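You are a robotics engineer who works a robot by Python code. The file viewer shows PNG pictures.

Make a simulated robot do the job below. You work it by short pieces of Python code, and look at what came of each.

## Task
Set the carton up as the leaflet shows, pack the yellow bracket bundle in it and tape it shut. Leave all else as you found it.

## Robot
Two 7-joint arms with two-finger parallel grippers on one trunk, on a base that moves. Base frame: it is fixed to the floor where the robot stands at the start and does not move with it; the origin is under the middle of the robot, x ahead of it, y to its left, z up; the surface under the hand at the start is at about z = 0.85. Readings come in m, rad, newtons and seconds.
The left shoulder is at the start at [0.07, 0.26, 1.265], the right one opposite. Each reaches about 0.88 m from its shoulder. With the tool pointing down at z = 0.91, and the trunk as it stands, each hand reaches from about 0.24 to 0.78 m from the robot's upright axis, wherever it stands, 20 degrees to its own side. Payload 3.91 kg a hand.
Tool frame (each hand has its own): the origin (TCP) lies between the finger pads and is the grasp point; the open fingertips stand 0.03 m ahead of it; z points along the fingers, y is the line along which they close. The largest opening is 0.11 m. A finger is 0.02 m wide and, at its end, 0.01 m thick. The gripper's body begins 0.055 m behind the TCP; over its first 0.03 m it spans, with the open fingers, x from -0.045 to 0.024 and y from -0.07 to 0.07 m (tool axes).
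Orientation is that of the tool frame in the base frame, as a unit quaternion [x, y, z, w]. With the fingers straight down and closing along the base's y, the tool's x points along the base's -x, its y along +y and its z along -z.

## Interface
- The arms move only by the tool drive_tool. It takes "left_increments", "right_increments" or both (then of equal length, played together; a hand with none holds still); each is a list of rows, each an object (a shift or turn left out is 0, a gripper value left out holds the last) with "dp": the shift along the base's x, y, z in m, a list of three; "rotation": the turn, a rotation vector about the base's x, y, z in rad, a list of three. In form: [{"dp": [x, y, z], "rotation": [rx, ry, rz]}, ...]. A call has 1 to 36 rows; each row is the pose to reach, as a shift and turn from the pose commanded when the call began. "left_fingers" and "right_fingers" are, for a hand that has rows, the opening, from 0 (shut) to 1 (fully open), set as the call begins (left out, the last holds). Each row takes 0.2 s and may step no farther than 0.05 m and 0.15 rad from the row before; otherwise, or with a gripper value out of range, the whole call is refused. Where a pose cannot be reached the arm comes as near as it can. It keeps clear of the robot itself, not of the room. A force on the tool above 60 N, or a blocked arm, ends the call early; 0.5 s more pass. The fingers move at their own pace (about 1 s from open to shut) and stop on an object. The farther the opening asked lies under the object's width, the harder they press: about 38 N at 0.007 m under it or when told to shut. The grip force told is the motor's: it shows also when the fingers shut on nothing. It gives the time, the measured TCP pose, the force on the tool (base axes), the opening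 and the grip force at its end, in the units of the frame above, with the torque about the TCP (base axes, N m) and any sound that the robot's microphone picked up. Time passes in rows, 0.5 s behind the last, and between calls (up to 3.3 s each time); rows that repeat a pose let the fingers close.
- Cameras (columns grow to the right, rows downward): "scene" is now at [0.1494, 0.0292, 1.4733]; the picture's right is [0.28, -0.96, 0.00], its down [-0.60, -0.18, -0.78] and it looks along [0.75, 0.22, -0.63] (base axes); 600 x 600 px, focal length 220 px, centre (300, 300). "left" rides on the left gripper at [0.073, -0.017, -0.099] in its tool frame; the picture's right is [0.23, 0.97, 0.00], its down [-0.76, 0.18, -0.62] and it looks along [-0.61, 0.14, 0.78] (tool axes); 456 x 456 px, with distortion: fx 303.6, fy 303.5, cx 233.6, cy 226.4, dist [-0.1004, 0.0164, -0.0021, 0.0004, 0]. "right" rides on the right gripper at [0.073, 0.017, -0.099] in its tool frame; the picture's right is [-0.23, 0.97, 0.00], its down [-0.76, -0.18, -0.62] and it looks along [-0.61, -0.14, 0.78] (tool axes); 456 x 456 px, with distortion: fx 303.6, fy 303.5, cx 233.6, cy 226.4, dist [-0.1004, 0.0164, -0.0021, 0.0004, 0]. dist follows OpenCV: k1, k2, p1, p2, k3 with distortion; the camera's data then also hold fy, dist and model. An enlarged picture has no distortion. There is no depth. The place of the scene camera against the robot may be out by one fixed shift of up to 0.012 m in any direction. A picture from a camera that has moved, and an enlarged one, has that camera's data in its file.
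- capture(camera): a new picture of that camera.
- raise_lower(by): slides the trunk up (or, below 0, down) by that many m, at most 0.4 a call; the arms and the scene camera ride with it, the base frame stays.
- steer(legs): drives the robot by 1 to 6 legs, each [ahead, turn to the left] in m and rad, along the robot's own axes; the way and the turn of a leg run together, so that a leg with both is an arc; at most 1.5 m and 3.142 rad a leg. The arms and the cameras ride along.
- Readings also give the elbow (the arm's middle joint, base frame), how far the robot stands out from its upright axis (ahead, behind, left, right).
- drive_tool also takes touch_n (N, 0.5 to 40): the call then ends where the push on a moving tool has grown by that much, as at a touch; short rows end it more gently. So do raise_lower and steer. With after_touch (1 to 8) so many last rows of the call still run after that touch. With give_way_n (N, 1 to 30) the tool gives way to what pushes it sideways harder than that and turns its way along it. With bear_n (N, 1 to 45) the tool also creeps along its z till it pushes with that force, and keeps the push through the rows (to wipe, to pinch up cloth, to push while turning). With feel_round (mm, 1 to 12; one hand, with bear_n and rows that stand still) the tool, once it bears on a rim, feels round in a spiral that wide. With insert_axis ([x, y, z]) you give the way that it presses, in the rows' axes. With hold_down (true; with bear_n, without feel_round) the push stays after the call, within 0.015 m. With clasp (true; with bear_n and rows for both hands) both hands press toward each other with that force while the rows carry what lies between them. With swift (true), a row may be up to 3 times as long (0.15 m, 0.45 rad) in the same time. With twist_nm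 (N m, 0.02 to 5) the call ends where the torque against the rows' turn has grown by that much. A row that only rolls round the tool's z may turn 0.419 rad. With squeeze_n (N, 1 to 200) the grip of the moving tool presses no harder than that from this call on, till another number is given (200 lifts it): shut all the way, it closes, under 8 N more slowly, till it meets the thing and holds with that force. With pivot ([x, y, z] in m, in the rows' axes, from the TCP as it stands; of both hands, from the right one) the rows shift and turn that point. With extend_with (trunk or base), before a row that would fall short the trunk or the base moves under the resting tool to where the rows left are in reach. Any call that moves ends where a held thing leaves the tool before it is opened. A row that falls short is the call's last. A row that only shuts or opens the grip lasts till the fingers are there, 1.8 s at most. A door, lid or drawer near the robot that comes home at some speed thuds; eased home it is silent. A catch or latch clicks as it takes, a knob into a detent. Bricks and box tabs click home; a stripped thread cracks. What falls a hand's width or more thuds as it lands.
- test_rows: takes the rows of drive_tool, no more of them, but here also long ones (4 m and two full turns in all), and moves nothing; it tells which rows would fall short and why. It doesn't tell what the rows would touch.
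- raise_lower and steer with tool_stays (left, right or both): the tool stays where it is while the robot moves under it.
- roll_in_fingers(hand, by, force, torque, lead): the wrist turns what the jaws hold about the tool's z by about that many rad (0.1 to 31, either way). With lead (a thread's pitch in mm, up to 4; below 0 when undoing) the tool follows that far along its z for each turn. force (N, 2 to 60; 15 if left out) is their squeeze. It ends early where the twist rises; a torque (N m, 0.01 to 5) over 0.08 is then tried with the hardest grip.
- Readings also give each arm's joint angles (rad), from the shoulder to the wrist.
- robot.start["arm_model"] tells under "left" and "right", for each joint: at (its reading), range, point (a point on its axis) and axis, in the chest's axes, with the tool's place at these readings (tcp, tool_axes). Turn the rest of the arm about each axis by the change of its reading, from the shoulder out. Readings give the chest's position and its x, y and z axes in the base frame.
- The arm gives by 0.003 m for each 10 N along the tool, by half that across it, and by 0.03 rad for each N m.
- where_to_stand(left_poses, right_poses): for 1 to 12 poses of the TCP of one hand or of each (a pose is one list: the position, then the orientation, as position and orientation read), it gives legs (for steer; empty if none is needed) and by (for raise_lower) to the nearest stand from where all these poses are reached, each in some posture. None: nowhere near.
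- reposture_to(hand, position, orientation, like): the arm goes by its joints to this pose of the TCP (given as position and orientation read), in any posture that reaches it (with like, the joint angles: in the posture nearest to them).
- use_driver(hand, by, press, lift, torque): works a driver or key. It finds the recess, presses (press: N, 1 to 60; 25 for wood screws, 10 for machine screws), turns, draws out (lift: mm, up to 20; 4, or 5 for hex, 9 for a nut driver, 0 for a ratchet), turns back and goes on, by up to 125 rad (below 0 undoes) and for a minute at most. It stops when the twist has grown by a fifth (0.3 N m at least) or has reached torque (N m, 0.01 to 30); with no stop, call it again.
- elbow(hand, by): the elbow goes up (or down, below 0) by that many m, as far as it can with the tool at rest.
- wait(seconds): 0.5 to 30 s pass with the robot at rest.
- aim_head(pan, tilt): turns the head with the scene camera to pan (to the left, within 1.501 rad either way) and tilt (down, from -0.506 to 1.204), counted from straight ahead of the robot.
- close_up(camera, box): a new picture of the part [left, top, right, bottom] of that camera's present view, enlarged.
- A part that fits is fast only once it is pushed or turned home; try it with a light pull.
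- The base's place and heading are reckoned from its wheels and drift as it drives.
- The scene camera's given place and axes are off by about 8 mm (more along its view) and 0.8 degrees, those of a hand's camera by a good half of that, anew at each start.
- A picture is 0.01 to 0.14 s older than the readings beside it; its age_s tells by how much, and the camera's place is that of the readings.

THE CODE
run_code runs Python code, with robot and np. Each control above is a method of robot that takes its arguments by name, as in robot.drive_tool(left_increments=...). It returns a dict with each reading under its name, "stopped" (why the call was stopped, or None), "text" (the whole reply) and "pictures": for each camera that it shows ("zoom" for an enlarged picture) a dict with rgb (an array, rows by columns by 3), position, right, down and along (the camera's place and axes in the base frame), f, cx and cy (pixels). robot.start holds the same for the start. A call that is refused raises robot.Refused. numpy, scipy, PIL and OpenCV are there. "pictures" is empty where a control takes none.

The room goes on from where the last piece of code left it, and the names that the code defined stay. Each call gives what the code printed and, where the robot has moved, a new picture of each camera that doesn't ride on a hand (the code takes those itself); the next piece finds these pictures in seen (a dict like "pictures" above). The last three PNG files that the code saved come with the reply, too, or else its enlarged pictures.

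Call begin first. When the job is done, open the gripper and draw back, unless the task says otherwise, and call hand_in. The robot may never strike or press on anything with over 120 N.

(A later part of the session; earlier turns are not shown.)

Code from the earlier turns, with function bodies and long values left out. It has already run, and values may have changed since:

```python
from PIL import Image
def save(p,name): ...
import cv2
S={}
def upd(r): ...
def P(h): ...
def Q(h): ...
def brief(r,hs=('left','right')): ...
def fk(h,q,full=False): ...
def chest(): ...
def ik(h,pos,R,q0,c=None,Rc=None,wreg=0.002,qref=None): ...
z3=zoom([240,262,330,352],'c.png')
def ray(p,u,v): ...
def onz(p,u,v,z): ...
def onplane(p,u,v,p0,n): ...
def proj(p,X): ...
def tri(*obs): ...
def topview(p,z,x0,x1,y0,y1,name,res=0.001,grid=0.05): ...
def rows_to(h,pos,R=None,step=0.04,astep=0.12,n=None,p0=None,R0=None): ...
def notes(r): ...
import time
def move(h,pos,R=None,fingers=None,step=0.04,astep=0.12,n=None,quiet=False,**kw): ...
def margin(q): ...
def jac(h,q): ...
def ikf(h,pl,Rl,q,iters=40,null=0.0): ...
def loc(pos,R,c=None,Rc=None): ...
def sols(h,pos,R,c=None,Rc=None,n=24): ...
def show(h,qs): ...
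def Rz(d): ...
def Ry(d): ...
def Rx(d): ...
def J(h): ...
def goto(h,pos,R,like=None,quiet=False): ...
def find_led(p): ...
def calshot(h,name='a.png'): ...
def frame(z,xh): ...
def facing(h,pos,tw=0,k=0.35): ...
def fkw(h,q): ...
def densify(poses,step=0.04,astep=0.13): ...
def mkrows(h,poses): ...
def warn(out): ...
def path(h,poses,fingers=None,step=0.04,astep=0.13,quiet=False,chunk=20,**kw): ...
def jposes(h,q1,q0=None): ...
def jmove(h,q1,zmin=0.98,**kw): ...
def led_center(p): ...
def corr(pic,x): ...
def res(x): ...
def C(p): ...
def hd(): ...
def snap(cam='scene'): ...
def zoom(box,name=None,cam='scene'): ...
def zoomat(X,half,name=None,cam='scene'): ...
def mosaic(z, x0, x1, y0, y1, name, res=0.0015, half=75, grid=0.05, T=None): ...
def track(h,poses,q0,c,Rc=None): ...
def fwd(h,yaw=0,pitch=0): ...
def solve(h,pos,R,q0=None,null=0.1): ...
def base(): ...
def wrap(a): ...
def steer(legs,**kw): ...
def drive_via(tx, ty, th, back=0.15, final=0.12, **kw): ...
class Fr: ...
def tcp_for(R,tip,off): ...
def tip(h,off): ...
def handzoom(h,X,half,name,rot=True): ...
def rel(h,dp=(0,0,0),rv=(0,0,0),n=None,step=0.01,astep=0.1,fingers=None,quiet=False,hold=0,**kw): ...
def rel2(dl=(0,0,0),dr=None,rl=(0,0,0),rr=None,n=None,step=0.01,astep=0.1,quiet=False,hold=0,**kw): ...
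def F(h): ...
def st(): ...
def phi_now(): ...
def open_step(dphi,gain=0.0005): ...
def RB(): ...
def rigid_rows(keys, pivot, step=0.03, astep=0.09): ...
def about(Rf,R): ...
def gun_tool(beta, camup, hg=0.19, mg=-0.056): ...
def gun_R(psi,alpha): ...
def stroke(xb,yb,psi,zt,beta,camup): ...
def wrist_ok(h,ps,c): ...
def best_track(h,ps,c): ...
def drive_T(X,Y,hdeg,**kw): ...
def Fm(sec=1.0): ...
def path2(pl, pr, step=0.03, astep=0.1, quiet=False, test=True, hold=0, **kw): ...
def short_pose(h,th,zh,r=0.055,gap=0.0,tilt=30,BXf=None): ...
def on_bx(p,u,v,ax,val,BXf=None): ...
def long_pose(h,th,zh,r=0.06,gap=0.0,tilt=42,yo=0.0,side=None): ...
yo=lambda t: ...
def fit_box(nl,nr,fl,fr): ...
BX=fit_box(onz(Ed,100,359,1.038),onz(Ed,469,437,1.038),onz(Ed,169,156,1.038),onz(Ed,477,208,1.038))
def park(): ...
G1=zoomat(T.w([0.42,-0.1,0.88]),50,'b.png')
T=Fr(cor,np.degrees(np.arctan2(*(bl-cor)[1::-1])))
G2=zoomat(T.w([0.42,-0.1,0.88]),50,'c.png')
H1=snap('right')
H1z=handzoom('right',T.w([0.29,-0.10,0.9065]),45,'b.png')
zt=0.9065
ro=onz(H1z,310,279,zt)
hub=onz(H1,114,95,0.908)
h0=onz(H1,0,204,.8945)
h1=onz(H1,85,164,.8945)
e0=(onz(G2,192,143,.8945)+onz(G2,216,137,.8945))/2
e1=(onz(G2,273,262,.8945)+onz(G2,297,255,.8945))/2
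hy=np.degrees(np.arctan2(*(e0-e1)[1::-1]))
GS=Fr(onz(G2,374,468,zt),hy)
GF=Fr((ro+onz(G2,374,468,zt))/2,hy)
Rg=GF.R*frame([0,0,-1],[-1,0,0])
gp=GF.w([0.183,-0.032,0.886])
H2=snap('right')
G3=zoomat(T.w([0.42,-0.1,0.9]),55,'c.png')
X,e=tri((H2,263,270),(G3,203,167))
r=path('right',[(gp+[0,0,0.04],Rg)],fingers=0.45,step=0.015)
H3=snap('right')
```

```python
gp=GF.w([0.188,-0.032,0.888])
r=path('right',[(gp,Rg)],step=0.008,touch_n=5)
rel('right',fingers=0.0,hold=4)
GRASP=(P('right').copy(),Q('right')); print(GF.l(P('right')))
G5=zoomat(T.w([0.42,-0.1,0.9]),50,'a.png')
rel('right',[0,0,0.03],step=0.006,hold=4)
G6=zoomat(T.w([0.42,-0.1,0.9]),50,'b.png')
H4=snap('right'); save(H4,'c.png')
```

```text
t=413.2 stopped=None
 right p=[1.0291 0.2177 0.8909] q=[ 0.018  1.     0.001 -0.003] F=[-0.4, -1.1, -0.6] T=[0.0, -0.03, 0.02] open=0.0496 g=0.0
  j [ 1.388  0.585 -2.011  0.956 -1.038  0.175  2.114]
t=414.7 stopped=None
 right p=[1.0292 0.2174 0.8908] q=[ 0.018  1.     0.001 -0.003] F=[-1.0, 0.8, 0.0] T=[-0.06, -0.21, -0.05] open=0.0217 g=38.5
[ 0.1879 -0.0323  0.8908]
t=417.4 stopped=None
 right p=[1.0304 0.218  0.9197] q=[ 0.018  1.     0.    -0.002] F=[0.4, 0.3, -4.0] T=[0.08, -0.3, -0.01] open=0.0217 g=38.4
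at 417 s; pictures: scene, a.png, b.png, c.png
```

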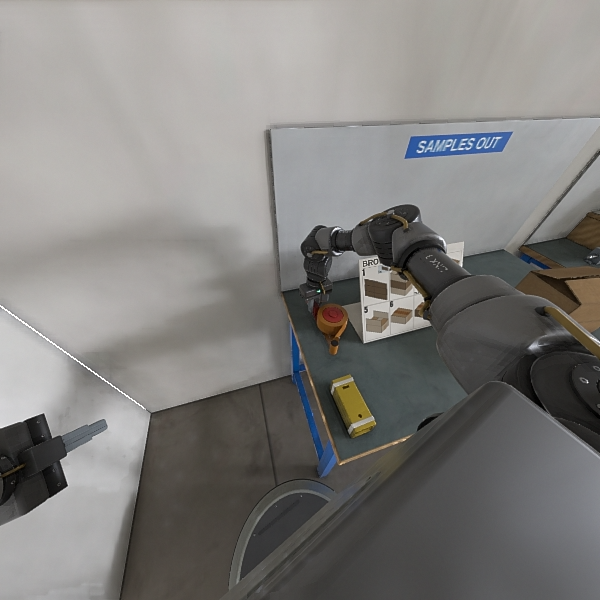

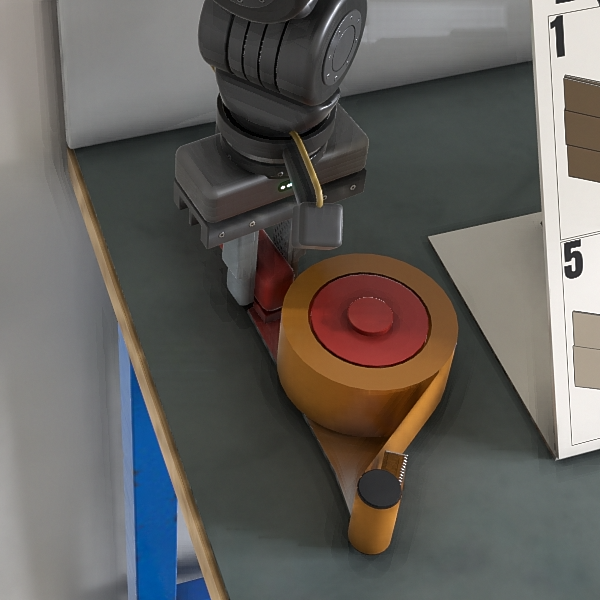

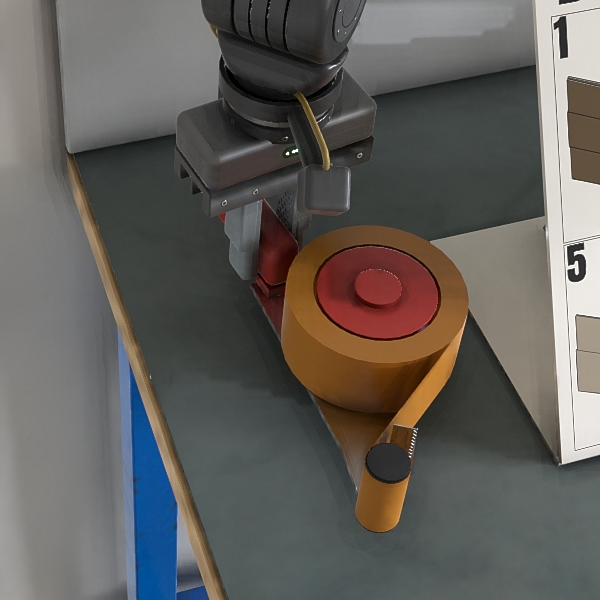

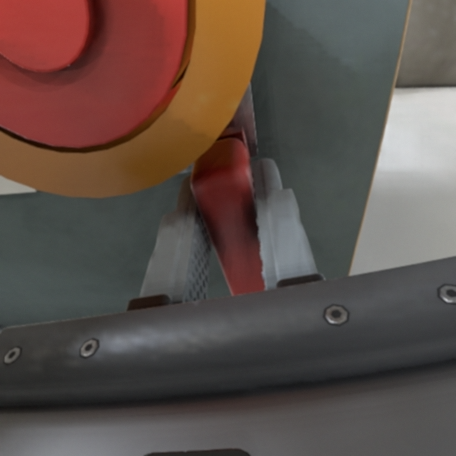

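```python
def totool(h,X): return Q(h).inv().apply(np.array(X)-P(h))
ROL_top=GRASP[1].inv().apply(onz(G5,379,487,.9065)-GRASP[0]); HUB_top=GRASP[1].inv().apply(onz(G5,370,313,.908)-GRASP[0])
print(ROL_top,HUB_top,'pred',proj(G6,tip('right',ROL_top)),proj(G6,tip('right',HUB_top)),'seen (388,461) (378,285)')
r=upd(robot.raise_lower(by=0.10)); warn(r)
r=path('right',[(T.w([0.40,-0.04,1.12]),Q('right'))],step=0.025)
G7=zoomat(tip('right',HUB_top),50,'a.png'); print(proj(G7,tip('right',ROL_top)),proj(G7,tip('right',HUB_top)))
```

```text
[ 0.1879  0.0328 -0.0145] [ 0.0822 -0.0282 -0.0168] pred [[384.9307 461.208 ]] [[375.0509 285.1329]] seen (388,461) (378,285)
  ! right hand out of reach, approached as far as the arm can: row 1
t=420.9 stopped=None
 right p=[0.9716 0.2799 1.1198] q=[ 0.018  1.    -0.001 -0.001] F=[-0.2, 0.8, -4.0] T=[0.08, -0.26, 0.0] open=0.0217 g=37.9
  j [ 1.71   0.731 -1.97   1.618 -1.26   0.091  2.539]
[[315.7433 520.3006]] [[305.0847 305.0245]]
at 421 s; pictures: scene, a.png
```

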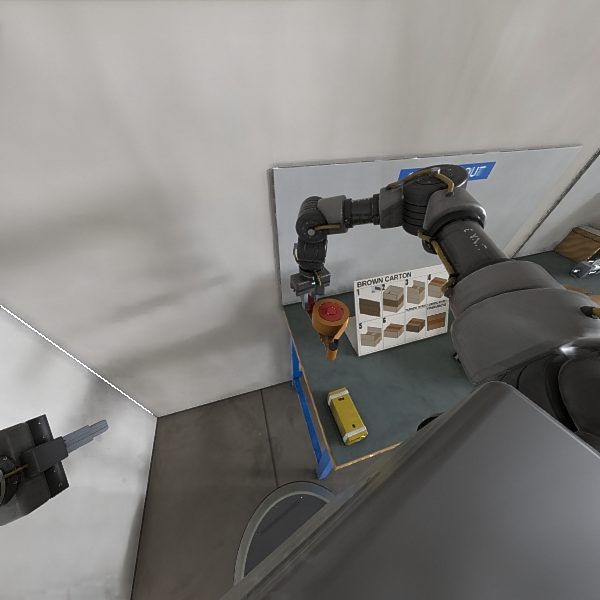

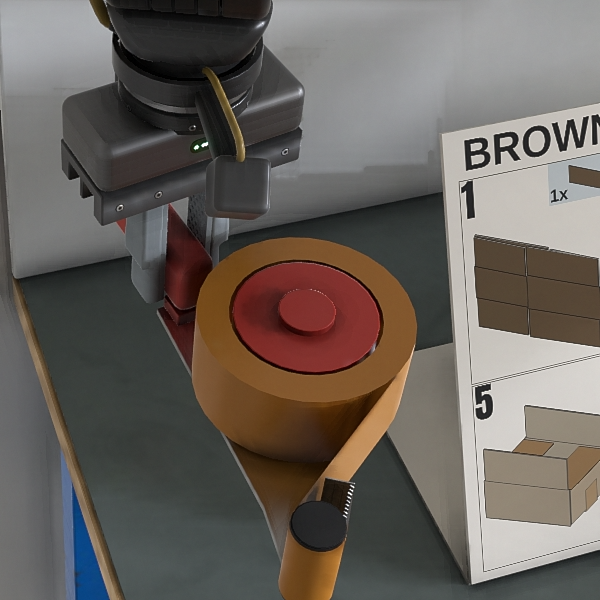

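```python
steer([[-0.3,0]])
B=RB(); print(B.l(P('right')),S['chest position'])
Rc_=B.R*frame([0.866,0.5,0],[0,0,-1])
ps=densify([(P('right'),Q('right')),(B.w([0.55,-0.25,1.25]),Rc_)])
print(len(ps),robot.test_rows(right_increments=mkrows('right',ps))['text'])
c,Rc=chest(); ms,qs=track('right',ps,J('right'),c,Rc); print(ms,qs[-1])
```

```text
base [0.105  0.5821 0.058 ] 3.323155211758775 stopped None out [0.597, 0.284, 0.598, 0.573]
[ 0.5466 -0.3492  1.1202] [0.1067, 0.5811, 1.4257]
13 every row is in reach
[0.2756 0.3415 0.4091 0.479  0.4088 0.3515 0.3075 0.2768 0.2592 0.2539
 0.2602 0.2777 0.3056] [ 1.0052  1.1346 -1.6605  2.2077  0.6232 -0.3886  0.9816]
at 423 s; pictures: scene
```

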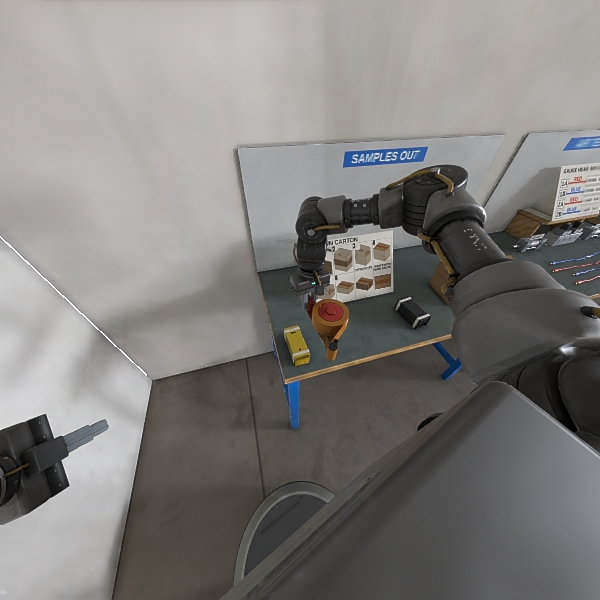

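```python
r=path('right',[(B.w([0.55,-0.25,1.25]),Rc_)],step=0.03,astep=0.08,chunk=30)
upd(robot.aim_head(pan=-0.4,tilt=0.8))
upd(robot.wait(seconds=1))
ROL=ROL_top+[0,0,0.027]
V1=zoomat(tip('right',ROL+[-0.03,0,0]),50,'a.png'); V1T=(P('right').copy(),Q('right'))
print(proj(V1,tip('right',ROL_top)),proj(V1,tip('right',HUB_top)))
r=path('right',[(B.w([0.48,-0.12,1.30]),B.R*frame([0.2,1,0],[0,0,-1]))],step=0.03,astep=0.08,chunk=30)
upd(robot.wait(seconds=1))
V2=zoomat(tip('right',ROL+[-0.03,0,0]),50,'b.png'); V2T=(P('right').copy(),Q('right'))
print(proj(V2,tip('right',ROL_top)),proj(V2,tip('right',HUB_top)))
```

```text
t=428.1 stopped=None
 right p=[0.6697 0.3652 1.2496] q=[-0.201  0.681  0.201  0.675] F=[-0.6, -0.1, -4.5] T=[0.03, 0.09, 0.0] open=0.0217 g=38.5
  j [ 1.049  1.136 -1.719  2.213  0.644 -0.398  0.986]
[[345.0055 364.4977]] [[429.5027 155.6146]]
t=432.9 stopped=None
 right p=[0.5932 0.4891 1.2996] q=[-0.466  0.534  0.465  0.531] F=[-0.1, 0.4, -4.6] T=[-0.03, 0.1, 0.01] open=0.0217 g=37.3
  j [ 1.37   1.026 -1.758  2.129  0.164  0.286  1.283]
[[370.3014 330.1902]] [[341.0196  61.5173]]
at 434 s; pictures: scene, a.png, b.png
```

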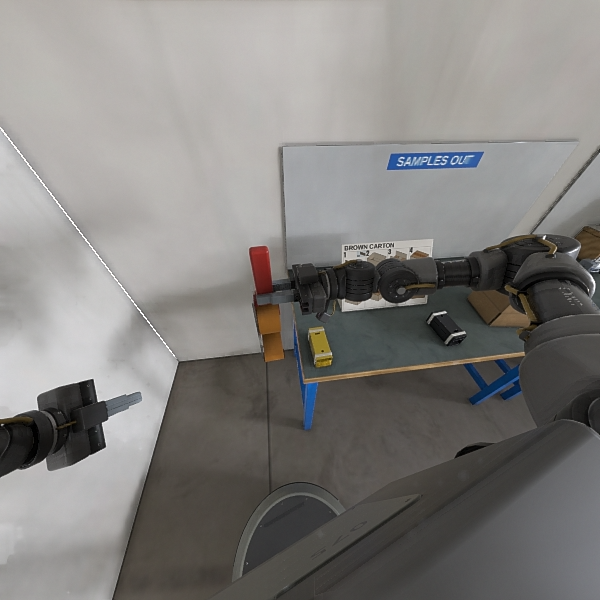

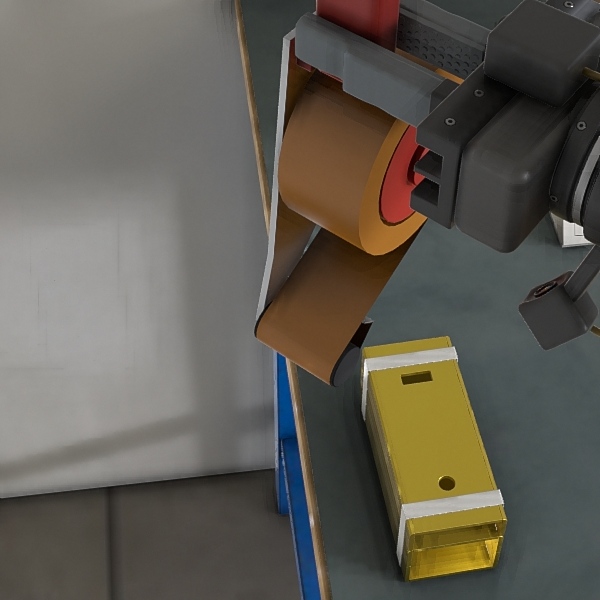

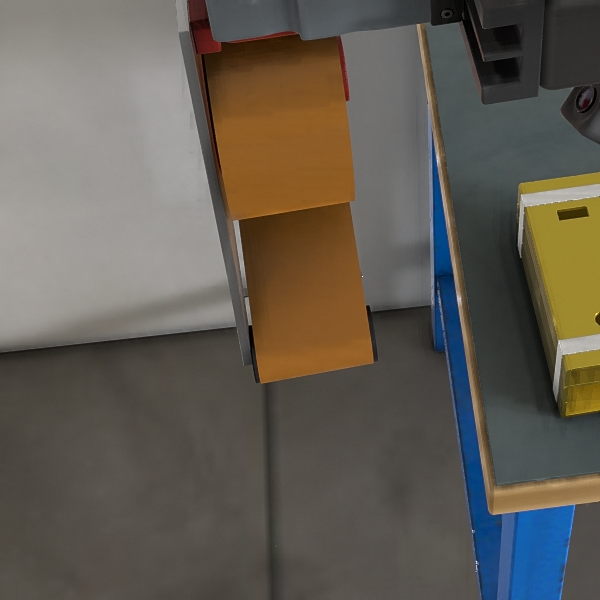

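```python
def intool(p,TT):
    o=dict(p); Ri=TT[1].inv(); o['position']=Ri.apply(np.array(p['position'])-TT[0])
    for k in('right','down','along'): o[k]=Ri.apply(p[k])
    return o
a1,a2=intool(V1,V1T),intool(V2,V2T)
print('near end',tri((a1,347,366),(a2,373.5,334)))
for u,v in((373.5,334),(252,354),(370.5,335),(256,353)):
    print(onplane(a2,u,v,[0,0.0328,0],[0,1,0]),onplane(a2,u,v,[0.188,0,0],[1,0,0]))
```

```text
near end (array([ 0.1889,  0.0333, -0.0157]), [0.0008, 0.0008])
[ 0.1915  0.0328 -0.0157] [ 0.188   0.0349 -0.0156]
[0.1902 0.0328 0.0366] [0.188  0.0341 0.0365]
[ 0.1918  0.0328 -0.0144] [ 0.188   0.0351 -0.0142]
[0.1899 0.0328 0.0349] [0.188  0.034  0.0348]
at 434 s; pictures: none, as the robot has not moved
```

```python
ROL=np.array([0.1888,0.0333,0.0104]); RR=0.012
def gun_pose(BXf,y,z,al,x=0.0):
    a=np.radians(al); h=np.array([0,np.sin(a),np.cos(a)])
    R=BXf.R*frame([1,0,0],-h)
    return BXf.w([x,y,z])-R.apply(ROL),R
def hold_pose(BXf,x,y,z,tilt=35,yaw=0):
    t=np.radians(tilt); R=BXf.R*Rz(yaw)*frame([0,-np.sin(t),-np.cos(t)],[0,1,0])
    return BXf.w([x,y,z])-R.apply([0.01,0,0.03]),R
def segd(a,b,c_,d):
    t=np.linspace(0,1,7)[:,None]; A=a+(b-a)*t; v=d-c_; L=v@v+1e-12
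    s=np.clip((A-c_)@v/L,0,1)[:,None]; return np.linalg.norm(A-c_-s*v,axis=1).min()
def caps(h,q,c,gun=False):
    p,R,pts,_=fk(h,q,True); p=p+c; pts=pts+c; w=lambda v:p+R@np.array(v)
    sy=1 if h=='right' else -1
    out=[('upper',pts[1],pts[3],0.06),('fore',pts[3],pts[4],0.052),('wrist',pts[4],pts[5],0.05),('wrist2',pts[5],w([0,0,-0.125]),0.045),('body',w([0,-0.045,-0.085]),w([0,0.045,-0.085]),0.033),('box',w([-0.03,0,-0.07]),w([-0.03,0,-0.1]),0.022),('cam',w([0.075,0.017*sy,-0.11]),w([0.04,0,-0.135]),0.022),('fing',w([0,0,-0.05]),w([0,0,0.025]),0.02)]
    if gun: out+=[('handle',w([0,0,0.01]),w([-0.09,0,0.01]),0.02),('roller',w(ROL+[0,0,-0.015]),w(ROL+[0,0,0.018]),0.015),('plate',w(ROL+[0,0,0.015]),w([0,0,0.025]),0.015)]+[('roll',w([0.082+0.028*np.cos(a),-0.028+0.028*np.sin(a),0.01]),w([0.082+0.028*np.cos(a+2.1),-0.028+0.028*np.sin(a+2.1),0.01]),0.034) for a in(0,2.1,4.2)]
    return out
def clear(A,Bc):
    best=(9,)
    for n1,a,b,r1 in A:
        for n2,c_,d,r2 in Bc:
            v=segd(a,b,c_,d)-r1-r2
            if v<best[0]: best=(round(float(v),3),n1,n2)
    return best
def trunk(c): return [('trunk',np.array([0.0,0,0.4]),c+[0.0,0,-0.2],0.12),('chest',c+[0.03,-0.1,-0.03],c+[0.03,0.1,-0.03],0.12),('head',c+[0.05,0,0.2],c+[0.08,0,0.22],0.09)]
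def stroke_keys(zt):
    return [(-0.16,zt-0.04,-25),(-0.134,zt-0.04,-25),(-0.134,zt,-12),(-0.12,zt+RR,0),(-0.06,zt+RR,12),(0,zt+RR,30),(0.06,zt+RR,50),(0.12,zt+RR,65),(0.134,zt,70),(0.134,zt-0.065,70),(0.136,zt-0.065,35),(0.18,zt-0.05,35)]
def evalstand(psi,xb,yb,cz,zt,verbose=False,y2=0.0):
    c=np.array([0,0,cz]); Bf=Fr([xb,yb],psi-90)
    ps=[gun_pose(Bf,*k) for k in stroke_keys(zt)]
    if not wrist_ok('right',ps,c): return None
    q,e=ikf('right',*loc(*ps[0],c,np.eye(3)),[1.05,1.13,-1.7,2.0,0.6,-0.4,1.0],null=0.2)
    ms,qs=track('right',ps,q,c,np.eye(3))
    hp=[hold_pose(Bf,0,0.03,zt),hold_pose(Bf,0.125,y2,zt)]
    q,e=ikf('left',*loc(*hp[0],c,np.eye(3)),[1.4,0.6,-1.6,1.7,-1.0,0.1,1.0],null=0.2)
    mh,qh=track('left',hp,q,c,np.eye(3))
    if ms.min()<0 or mh.min()<0: return None
    cl=[clear(caps('right',q,c,True),caps('left',qh[0 if i<=4 else 1],c)) for i,q in enumerate(qs)]
    ct=[clear(caps('right',q,c,True)[1:],trunk(c)) for q in qs]
    if verbose:
        for i in range(len(qs)): print(stroke_keys(zt)[i],np.round(qs[i],2),round(ms[i],2),cl[i],ct[i])
        print(np.round(qh,2))
    return round(float(ms.min()),2),round(float(mh.min()),2),min(cl),min(ct)
t0=time.time()
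for psi in (105,120,135):
    for xb in (0.48,0.54,0.6):
        for yb in (-0.2,-0.1,0.0,0.1):
            r=evalstand(psi,xb,yb,1.42,1.04)
            if r: print(psi,xb,yb,r)
print(time.time()-t0)
```

```text
105 0.54 -0.2 (0.15, 0.03, (-0.007, 'handle', 'fore'), (0.015, 'fore', 'trunk'))
105 0.54 -0.1 (0.07, 0.42, (0.007, 'handle', 'fore'), (-0.004, 'fore', 'trunk'))
105 0.6 -0.1 (0.08, 0.15, (-0.007, 'handle', 'fore'), (0.065, 'fore', 'trunk'))
120 0.48 -0.1 (0.05, 0.55, (0.017, 'roll', 'body'), (-0.086, 'fore', 'trunk'))
120 0.48 0.0 (0.06, 0.47, (0.017, 'roll', 'body'), (-0.085, 'fore', 'trunk'))
120 0.54 -0.2 (0.14, 0.3, (0.017, 'roll', 'body'), (-0.005, 'fore', 'trunk'))
120 0.54 -0.1 (0.22, 0.57, (0.017, 'roll', 'body'), (-0.021, 'fore', 'trunk'))
120 0.54 0.0 (0.07, 0.63, (0.017, 'roll', 'body'), (-0.016, 'fore', 'trunk'))
120 0.6 -0.2 (0.3, 0.03, (-0.006, 'handle', 'fore'), (0.058, 'fore', 'trunk'))
120 0.6 -0.1 (0.26, 0.42, (0.017, 'roll', 'body'), (0.046, 'fore', 'trunk'))
120 0.6 0.0 (0.07, 0.65, (0.017, 'roll', 'body'), (0.055, 'fore', 'trunk'))
135 0.48 0.0 (0.18, 0.41, (0.017, 'roll', 'body'), (-0.099, 'fore', 'trunk'))
135 0.48 0.1 (0.05, 0.3, (0.017, 'roll', 'body'), (-0.074, 'fore', 'trunk'))
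135 0.54 -0.2 (0.06, 0.27, (0.017, 'roll', 'body'), (0.052, 'fore', 'trunk'))
135 0.54 -0.1 (0.17, 0.49, (0.017, 'roll', 'body'), (-0.018, 'fore', 'trunk'))
135 0.54 0.0 (0.33, 0.54, (0.017, 'roll', 'body'), (-0.036, 'fore', 'trunk'))
135 0.54 0.1 (0.05, 0.5, (0.017, 'roll', 'body'), (-0.007, 'fore', 'trunk'))
135 0.6 -0.1 (0.32, 0.52, (0.017, 'roll', 'body'), (0.044, 'fore', 'trunk'))
135 0.6 0.0 (0.33, 0.59, (0.017, 'roll', 'body'), (0.031, 'fore', 'trunk'))
135 0.6 0.1 (0.04, 0.64, (0.017, 'roll', 'body'), (0.06, 'fore', 'trunk'))
7.948381423950195
at 434 s; pictures: none, as the robot has not moved
```

```python
B=RB()
r=path('right',[(B.w([0.5,-0.28,1.27]),B.R*frame([0.7,0.7,0],[0,0,-1]))],step=0.03,astep=0.08,chunk=30,quiet=True)
Rlook=B.R*frame([-0.25,-0.75,-0.6],[0.8,0.3,-0.5])
print(B.R.inv().apply(Rlook.apply([-0.61,0.14,0.78])))
ps=densify([(P('left'),Q('left')),(B.w([0.42,0.3,1.05]),Rlook)]); print(robot.test_rows(left_increments=mkrows('left',ps))['text'])
r=path('left',[(B.w([0.42,0.3,1.05]),Rlook)],fingers=1.0)
pl=snap('left'); 
im=np.asarray(pl['rgb']).copy()
for z in(0.85,):
    for rad,col in((0.1,(255,0,0)),(0.2,(0,255,0))):
        pts=proj(pl,[B.w([rad*np.cos(a),rad*np.sin(a),z]) for a in np.linspace(0,6.28,60)])
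        for u,v in pts: cv2.circle(im,(int(u),int(v)),1,col,-1)
Image.fromarray(im).resize((912,912)).save('a.png')
```

```text
[-0.594  -0.8036 -0.0382]
every row is in reach
t=438.9 stopped=None
 left p=[0.5071 0.9052 1.0495] q=[ 0.86   0.249 -0.232  0.381] F=[0.5, -0.1, 0.6] T=[-0.01, -0.01, 0.03] open=0.1103 g=0.1
  j [ 1.47   0.99  -2.182  1.66  -0.522  0.756 -0.293]
at 439 s; pictures: scene, a.png
```

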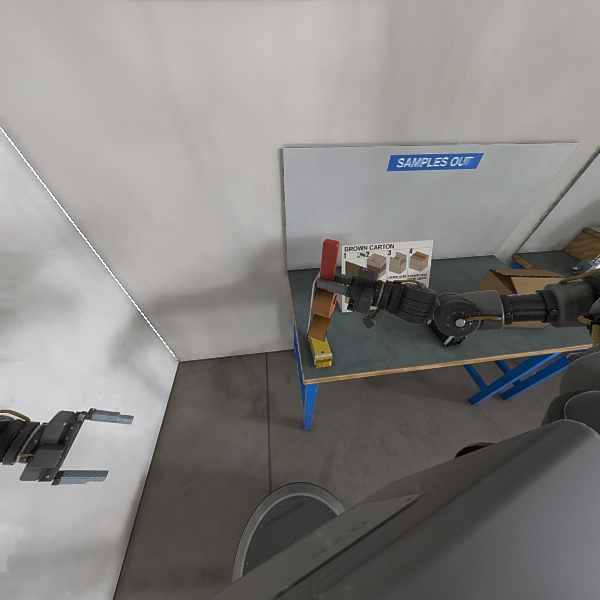

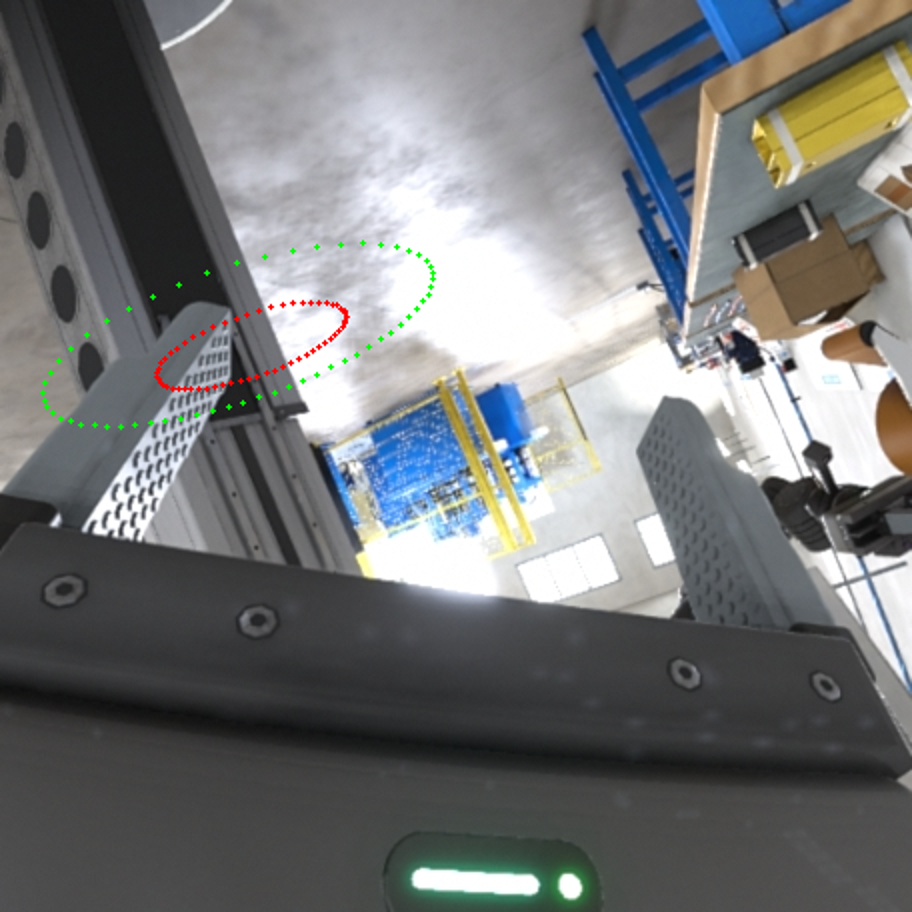

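```python
r=path('left',[(B.w([0.5,0.15,1.25]),B.R*frame([0.2,-0.55,-0.8],[0,1,0]))],fingers=0.45)
rel('right',[0,0,0.03],quiet=True)
drive_T(-0.19,-0.505,-42,back=0,final=0.35)
print('robot in table frame',T.l(np.r_[base()[:2],0]),np.degrees(base()[2])-T.yaw)
upd(robot.aim_head(pan=-0.15,tilt=0.85))
Ed=zoomat(BX.w([0,0,1.0]),70,'c.png')
```

```text
t=441.0 stopped=None
 left p=[0.5952 0.7598 1.2533] q=[ 0.677  0.668 -0.111  0.287] F=[-0.1, -0.3, -0.2] T=[0.0, 0.0, -0.01] open=0.0500 g=0.1
  j [ 1.843  0.799 -1.822  2.131 -0.799  0.051  1.3  ]
[[ 0.     1.475]
 [-0.346  0.   ]
 [ 0.    -2.48 ]
 [ 0.35   0.   ]]
base [ 0.2923 -0.0629 -0.979 ] -56.092568143307595 stopped None out [0.54, 0.284, 0.583, 0.698]
robot in table frame [-0.1908 -0.5203  0.    ] -43.83091407018374
at 458 s; pictures: scene, c.png
```

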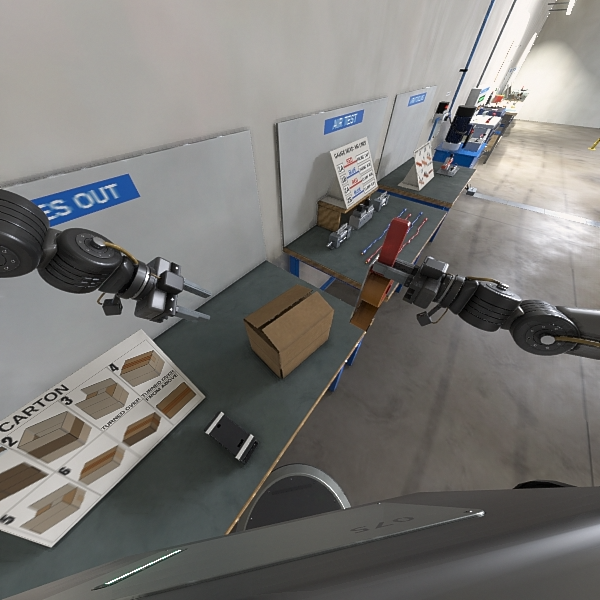

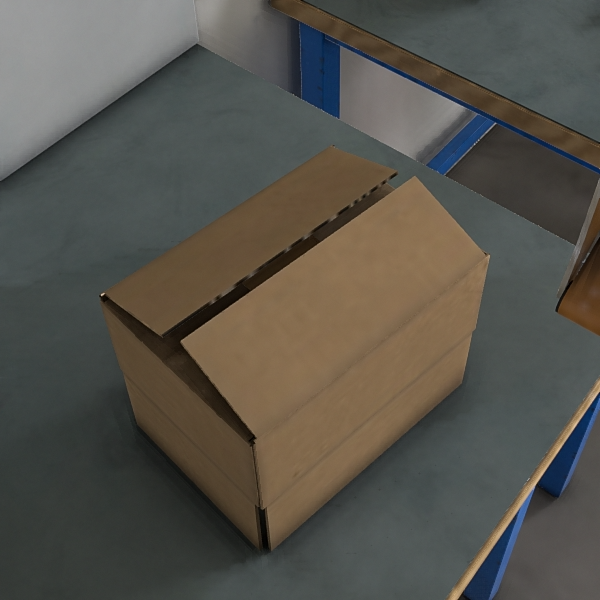

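```python
BX=fit_box(onz(Ed,255,442,1.038),onz(Ed,489,254,1.038),onz(Ed,102,295,1.038),onz(Ed,334,146,1.038))
for u,v,s in((181,342,1),(415,177,-1),(162,335,1),(397,173,-1)):
    q=on_bx(Ed,u,v,1,s*0.117); print(q,np.degrees(np.arctan2(q[2]-1.04,0.085-abs(q[0]))))
print('feet',BX.l(onz(Ed,271,551,.851)),BX.l(onz(Ed,462,385,.851)),'short foot',BX.l(onz(Ed,136,423,.855)),BX.l(onz(Ed,259,548,.855)))
B=RB(); b=B.l(BX.o); psi=BX.yaw+90-B.yaw; print(b,psi)
print(evalstand(psi,b[0],b[1],S['chest position'][2],1.04,verbose=True))
```

```text
centre T [ 0.2083 -0.9822  1.038 ] yaw T -9.3 skew 2.2 L 0.2399 W 0.1732
[-0.0117  0.117   1.0758] 26.01013253770888
[-0.0083 -0.117   1.0707] 21.816260711234317
[0.0145 0.117  1.0561] 12.86384618431591
[ 0.0111 -0.117   1.0606] 15.57237654412679
feet [-0.0872  0.1144  0.851 ] [-0.0886 -0.1185  0.851 ] short foot [0.0832 0.1282 0.855 ] [-0.08    0.1208  0.855 ]
[ 0.6078 -0.0568  0.    ] 124.5691665838549
(-0.16, 1.0, -25) [ 1.02  0.73 -1.52  1.16  0.41  0.23  1.76] 1.05 (0.156, 'roller', 'fing') (0.335, 'fore', 'chest')
(-0.134, 1.0, -25) [ 1.    0.74 -1.52  1.26  0.41  0.15  1.72] 1.05 (0.131, 'roller', 'fing') (0.336, 'fore', 'chest')
(-0.134, 1.04, -12) [ 1.12  0.82 -1.58  1.53  0.38 -0.05  1.49] 0.98 (0.124, 'roller', 'fing') (0.345, 'fore', 'chest')
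(-0.12, 1.052, 0) [ 1.16  0.82 -1.61  1.71  0.39 -0.23  1.23] 0.8 (0.11, 'roller', 'fing') (0.341, 'fore', 'chest')
(-0.06, 1.052, 12) [ 1.12  0.71 -1.65  1.92  0.52 -0.5   0.84] 0.59 (0.05, 'roller', 'fing') (0.301, 'fore', 'chest')
(0, 1.052, 30) [ 0.99  0.48 -1.68  2.03  0.8  -0.71  0.15] 0.48 (0.022, 'plate', 'body') (0.237, 'fore', 'chest')
(0.06, 1.052, 50) [ 0.79  0.17 -1.71  1.96  1.09 -0.72 -0.61] 0.37 (0.017, 'roll', 'body') (0.133, 'fore', 'trunk')
(0.12, 1.052, 65) [ 0.63 -0.05 -1.75  1.77  1.18 -0.62 -1.  ] 0.28 (0.059, 'roll', 'cam') (0.066, 'fore', 'trunk')
(0.134, 1.04, 70) [ 0.56 -0.09 -1.75  1.67  1.15 -0.55 -1.06] 0.31 (0.065, 'roll', 'cam') (0.052, 'fore', 'trunk')
(0.134, 0.9750000000000001, 70) [ 0.48 -0.08 -1.75  1.47  1.08 -0.39 -0.91] 0.32 (0.078, 'roll', 'cam') (0.049, 'fore', 'trunk')
(0.136, 0.9750000000000001, 35) [ 0.53  0.11 -1.53  1.83  0.92 -0.53 -0.42] 0.51 (0.046, 'roll', 'body') (0.099, 'fore', 'trunk')
(0.18, 0.99, 35) [ 0.48 -0.01 -1.53  1.82  0.97 -0.55 -0.55] 0.4 (0.044, 'handle', 'fore') (0.07, 'fore', 'trunk')
[[ 1.27  0.25 -1.58  1.5  -0.83 -0.38  1.63]
 [ 1.34  0.16 -1.61  0.93 -0.78 -0.    1.33]]
(0.28, 0.56, (0.017, 'roll', 'body'), (0.049, 'fore', 'trunk'))
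at 458 s; pictures: none, as the robot has not moved
```

```python
ZT=1.040
hp=hold_pose(BX,0,0.03,ZT+0.07)
r=path('left',[(hp[0]+[0,0,0.05],hp[1]),hp],step=0.03,astep=0.1)
r=path('right',[gun_pose(BX,-0.2,1.13,-10,x=-0.1),gun_pose(BX,-0.2,1.08,-20),gun_pose(BX,-0.175,ZT-0.04,-25)],step=0.03,astep=0.08)
keys=stroke_keys(ZT); gl=[];hl=[]
for i,k in enumerate(keys):
    gl.append(gun_pose(BX,*k)); hl.append(hold_pose(BX,0,0.03,ZT) if i<=4 else hold_pose(BX,0.125,0.0,ZT))
    if i==4: gl.append(gl[-1]); hl.append(hold_pose(BX,0.125,0.0,ZT+0.01))
print(robot.test_rows(left_increments=mkrows('left',hl),right_increments=mkrows('right',gl))['text'])
Ed=zoomat(BX.w([0,-0.03,1.05]),90,'c.png')
```

```text
t=460.9 stopped=None
 left p=[ 0.5979 -0.5622  1.1443] q=[ 0.788  0.537 -0.249  0.169] F=[0.4, 0.3, -1.0] T=[0.01, -0.01, -0.01] open=0.0500 g=0.0
  j [ 1.564  0.237 -1.805  1.627 -0.761 -0.25   1.908]
t=464.5 stopped=None
 right p=[ 0.4709 -0.8632  1.1565] q=[0.279 0.651 0.021 0.706] F=[-1.2, -0.3, -4.1] T=[-0.02, 0.08, -0.03] open=0.0217 g=38.1
  j [ 1.047  0.728 -1.569  1.091  0.44   0.279  1.819]
every row is in reach
at 464 s; pictures: scene, c.png
```

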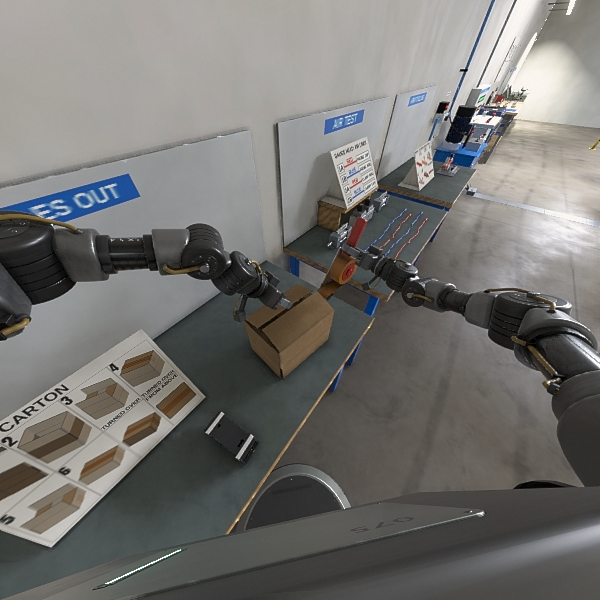

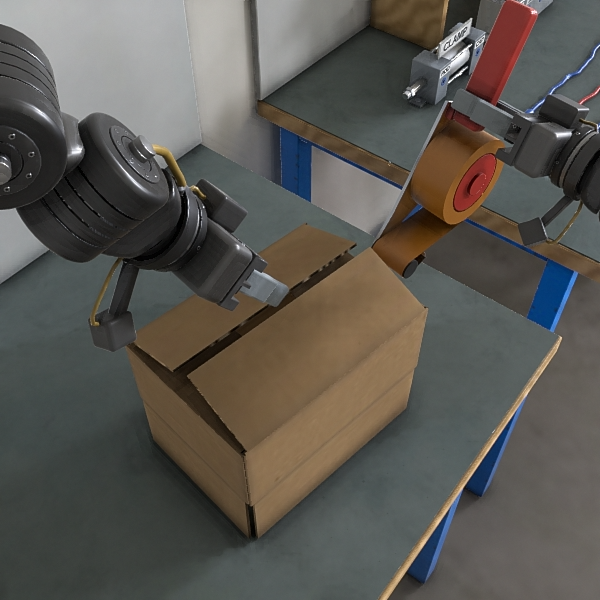

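```python
def FB(h): return BX.R.inv().apply(F(h))
def TB(h): return BX.R.inv().apply(S[h+'_ft_torque'])
rel('left',[0,0,-0.035],step=0.008,quiet=True,hold=2); print(BX.l(tip('left',[0.01,0,0.03])),FB('left'))
for i in range(14):
    z=BX.l(tip('left',[0.01,0,0.03]))[2]
    rel('left',[0,0,-0.008 if z>ZT+0.012 else -0.002],step=0.003,quiet=True,hold=3); print(BX.l(tip('left',[0.01,0,0.03])),FB('left'))
    if FB('left')[2]>13: break
Ed=zoomat(BX.w([0,0,1.02]),60,'c.png')
pl=snap('left'); save(pl,'a.png')
```

```text
[0.0005 0.0307 1.0781] [ 0.1101 -0.2791  0.1   ]
[-0.0002  0.0297  1.0697] [ 0.0367 -0.093   0.    ]
[0.0009 0.0305 1.0615] [-0.9132 -0.6826  0.3   ]
[-0.0007  0.0297  1.0554] [0.6145 0.3498 3.6   ]
[0.001  0.0309 1.0488] [0.1494 0.1664 4.    ]
[-0.0001  0.0306  1.0463] [-0.7364  1.322   3.6   ]
[-0.0004  0.0296  1.0444] [0.8228 1.1845 5.    ]
[-0.0005  0.03    1.0416] [ 1.0548 -0.7665  5.8   ]
[-0.0007  0.0304  1.0407] [-0.3721 -0.1468  5.1   ]
[-0.0011  0.0295  1.0388] [ 1.2408 -0.6931  6.5   ]
[-0.0012  0.0295  1.0383] [0.7639 0.5162 8.7   ]
[-0.0012  0.0295  1.0384] [ 0.262   0.4258 11.9   ]
[-0.0005  0.0304  1.0382] [ 1.8854  2.0335 14.6   ]
at 478 s; pictures: scene, c.png, a.png
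```

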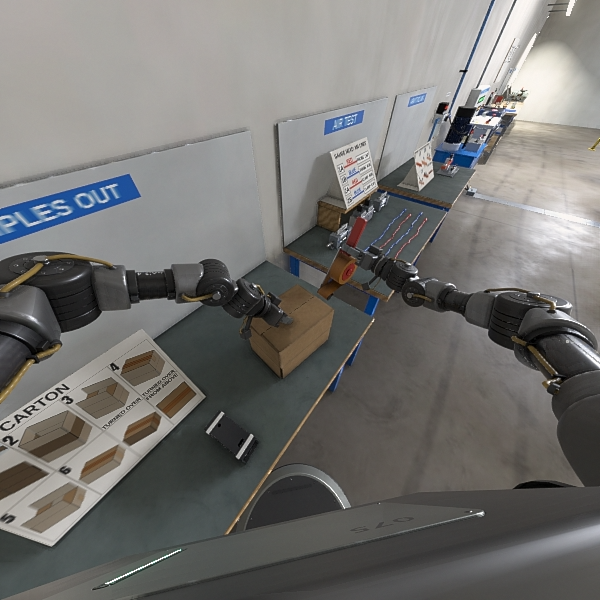

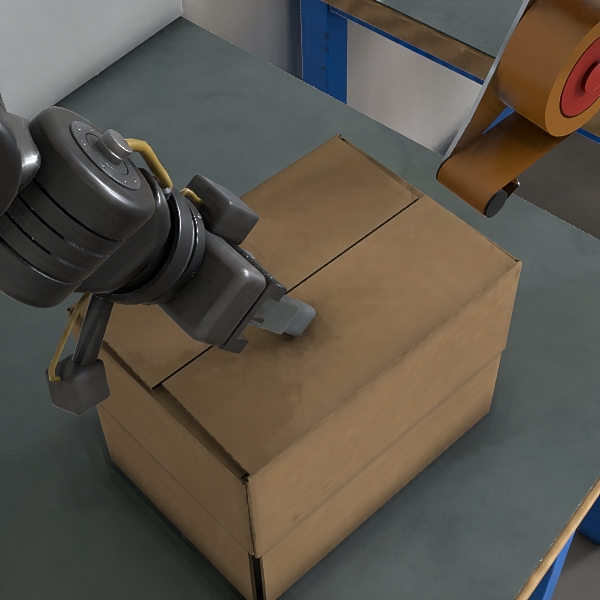

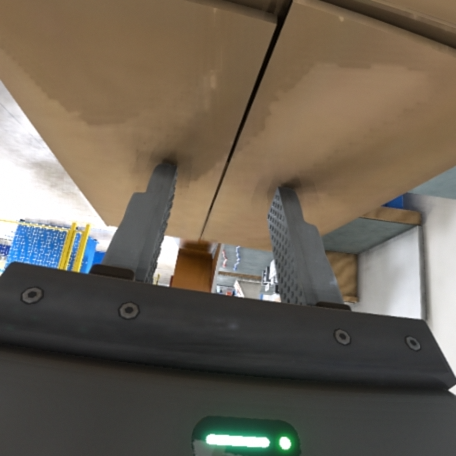

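```python
def flap_offsets():
    E=zoomat(BX.w([0,0,1.02]),60,'c.png'); return E
piv=list(map(float,Q('left').apply([0.01,0,0.03])))
r=rel('left',[0,0,0],[0,0,-0.1],n=5,hold=2,pivot=piv); print(TB('left'),FB('left'))
Ed=flap_offsets(); pl=snap('left'); save(pl,'a.png')
```

```text
t=479.8 stopped=None
 left p=[ 0.5992 -0.5616  1.0684] q=[ 0.812  0.497 -0.261  0.16 ] F=[-0.9, 1.3, 15.9] T=[-0.13, 0.02, 0.23] open=0.0501 g=0.1
[-0.1283 -0.0291  0.23  ] [-1.3142  0.8792 15.9   ]
at 480 s; pictures: scene, c.png, a.png
```

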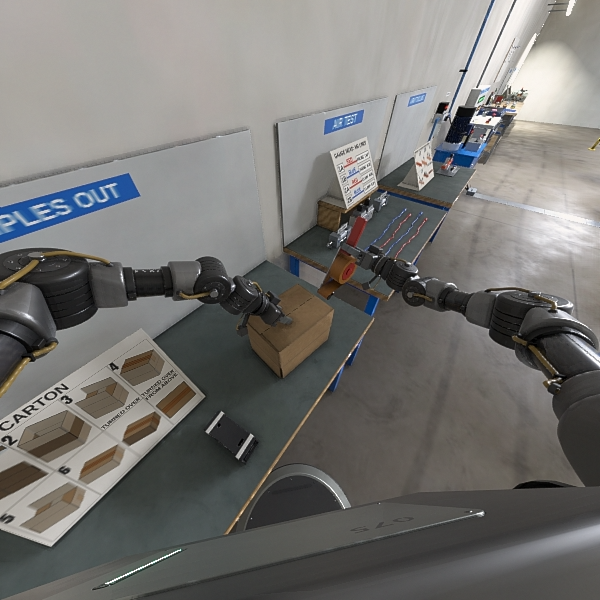

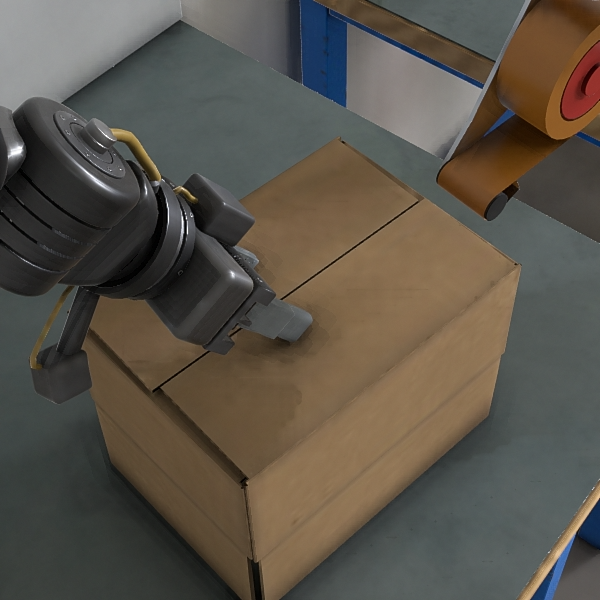

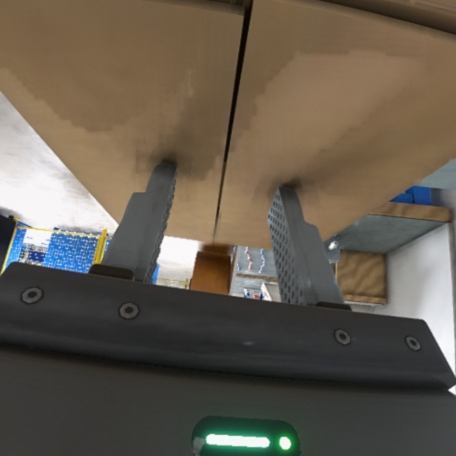

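```python
piv=list(map(float,Q('left').apply([0.01,0,0.03])))
r=rel('left',[0,0,0],[0,0,-0.12],n=5,hold=2,pivot=piv); print(TB('left'),FB('left'))
Ed=zoomat(BX.w([0,0,1.02]),55,'c.png'); pl=snap('left'); save(pl,'a.png')
```

```text
t=481.6 stopped=None
 left p=[ 0.6008 -0.5631  1.0691] q=[ 0.84   0.448 -0.27   0.144] F=[-0.8, 1.3, 13.6] T=[-0.06, 0.13, 0.2] open=0.0501 g=0.0
[-0.1035  0.0989  0.2   ] [-1.2212  0.9158 13.6   ]
at 482 s; pictures: scene, c.png, a.png
```

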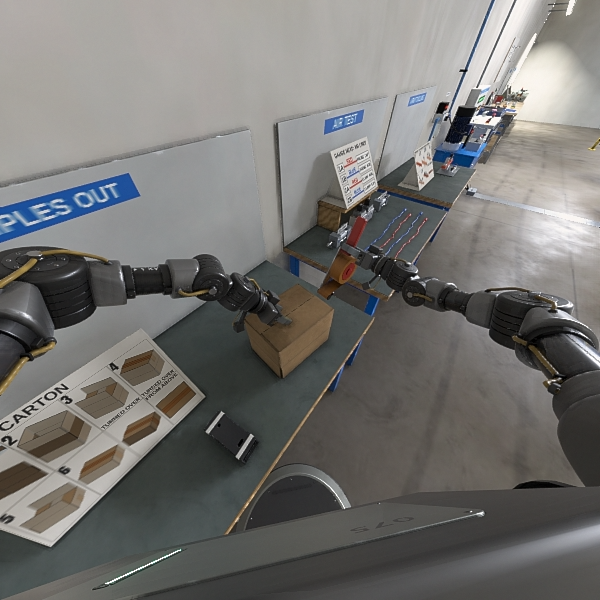

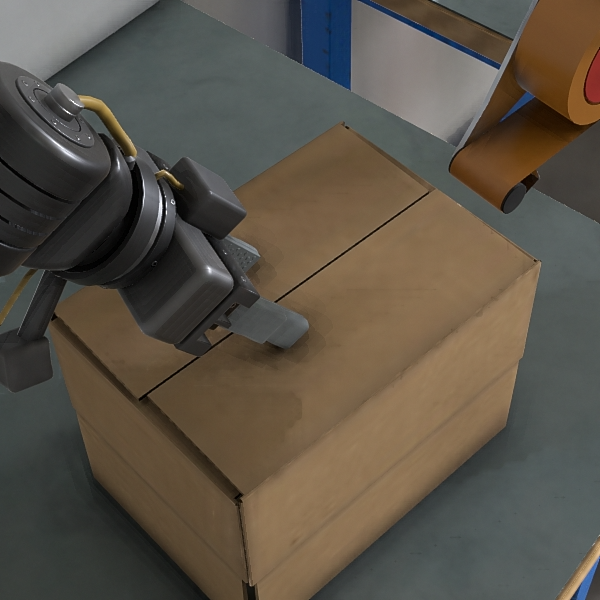

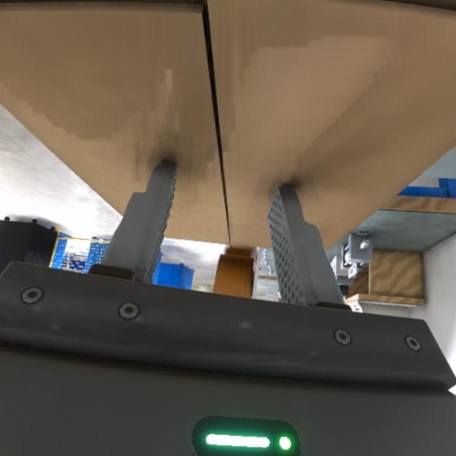

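```python
old=BX
_=fit_box(onz(Ed,241,500,1.037),onz(Ed,540,262,1.037),onz(Ed,52,319,1.037),onz(Ed,344,123,1.037))
sl=onz(Ed,144,398,1.039); sr=onz(Ed,429,193,1.039); print(old.l(sl),old.l(sr),np.linalg.norm(sl-sr))
BX=Fr((sl+sr)/2,np.degrees(np.arctan2(*(sl-sr)[1::-1]))-90); print(old.l(BX.o),BX.yaw-old.yaw)
def roller(): return BX.l(tip('right',ROL))
def alpha():
    h=BX.R.inv().apply(Q('right').apply([-1,0,0])); return np.degrees(np.arctan2(h[1],h[2]))
GC={}
def gun_sync():
    r_=roller(); GC.update(p=P('right').copy(),R=Q('right'),k=np.array([r_[1],r_[2],alpha(),r_[0]]))
def gun_go(keys,step=0.006,astep=3.0,hold=2,quiet=False,**kw):
    # keys: (y,z,alpha[,x]) commanded roller coordinates in the carton frame
    ks=[]; last=GC['k']
    for k in keys:
        k=np.array(list(k)+[GC['k'][3]]*(4-len(k)),float); d=k-last
        n=max(1,int(np.ceil(max(np.linalg.norm(d[[0,1,3]])/step,abs(d[2])/astep)-1e-9)))
        ks+=[last+d*i/n for i in range(1,n+1)]; last=k
    ks+=[ks[-1]]*hold
    assert len(ks)<=36,len(ks)
    ps=[gun_pose(BX,*k) for k in ks]
    rows=[{'dp':list(map(float,p-GC['p'])),'rotation':list(map(float,(R*GC['R'].inv()).as_rotvec()))} for p,R in ps]
    out=upd(robot.drive_tool(right_increments=rows,**kw)); out['bad']=warn(out)
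    if out['bad']: gun_sync()
    else: GC.update(p=ps[-1][0],R=ps[-1][1],k=ks[-1])
    if not quiet: gstat()
    return out
W0=np.array([0,0,-4.2])
def gstat(): print('cmd',np.round(GC['k'],4),'roller',roller(),'al %.1f'%alpha(),'F',np.round(FB('right')-W0,1),'T',np.round(TB('right'),2),'open %.4f'%S['right_opening'],'| hold',np.round(FB('left'),1))
gun_sync(); gun_go([(-0.145,ZT-0.04,-25,0.0)],hold=4)
print(Fm(2))
Ed=zoomat(BX.w([0,-0.1,1.02]),50,'c.png')
print(proj(Ed,tip('right',ROL+[0,0,-0.026])))
zl=handzoom('left',BX.w([0,-0.13,1.05]),50,'a.png')
```

```text
centre T [ 0.2075 -0.9819  1.037 ] yaw T -8.7 skew 1.3 L 0.2410 W 0.1707
[-0.001   0.1175  1.039 ] [ 0.0002 -0.1125  1.039 ] 0.2300204034837286
[-0.0004  0.0025  0.    ] 0.3014583456732396
cmd [ -0.145   1.    -25.      0.   ] roller [ 0.0004 -0.1439  0.9983] al -25.2 F [ 0.1  0.3 -0.2] T [-0.02  0.09  0.  ] open 0.0217 | hold [-1.7  1.8 14.3]
(array([-0.9,  1. , 14.4]), array([-0.4,  1. , -4.9]))
[[380.8378 313.12  ]]
at 486 s; pictures: scene, c.png, a.png
```

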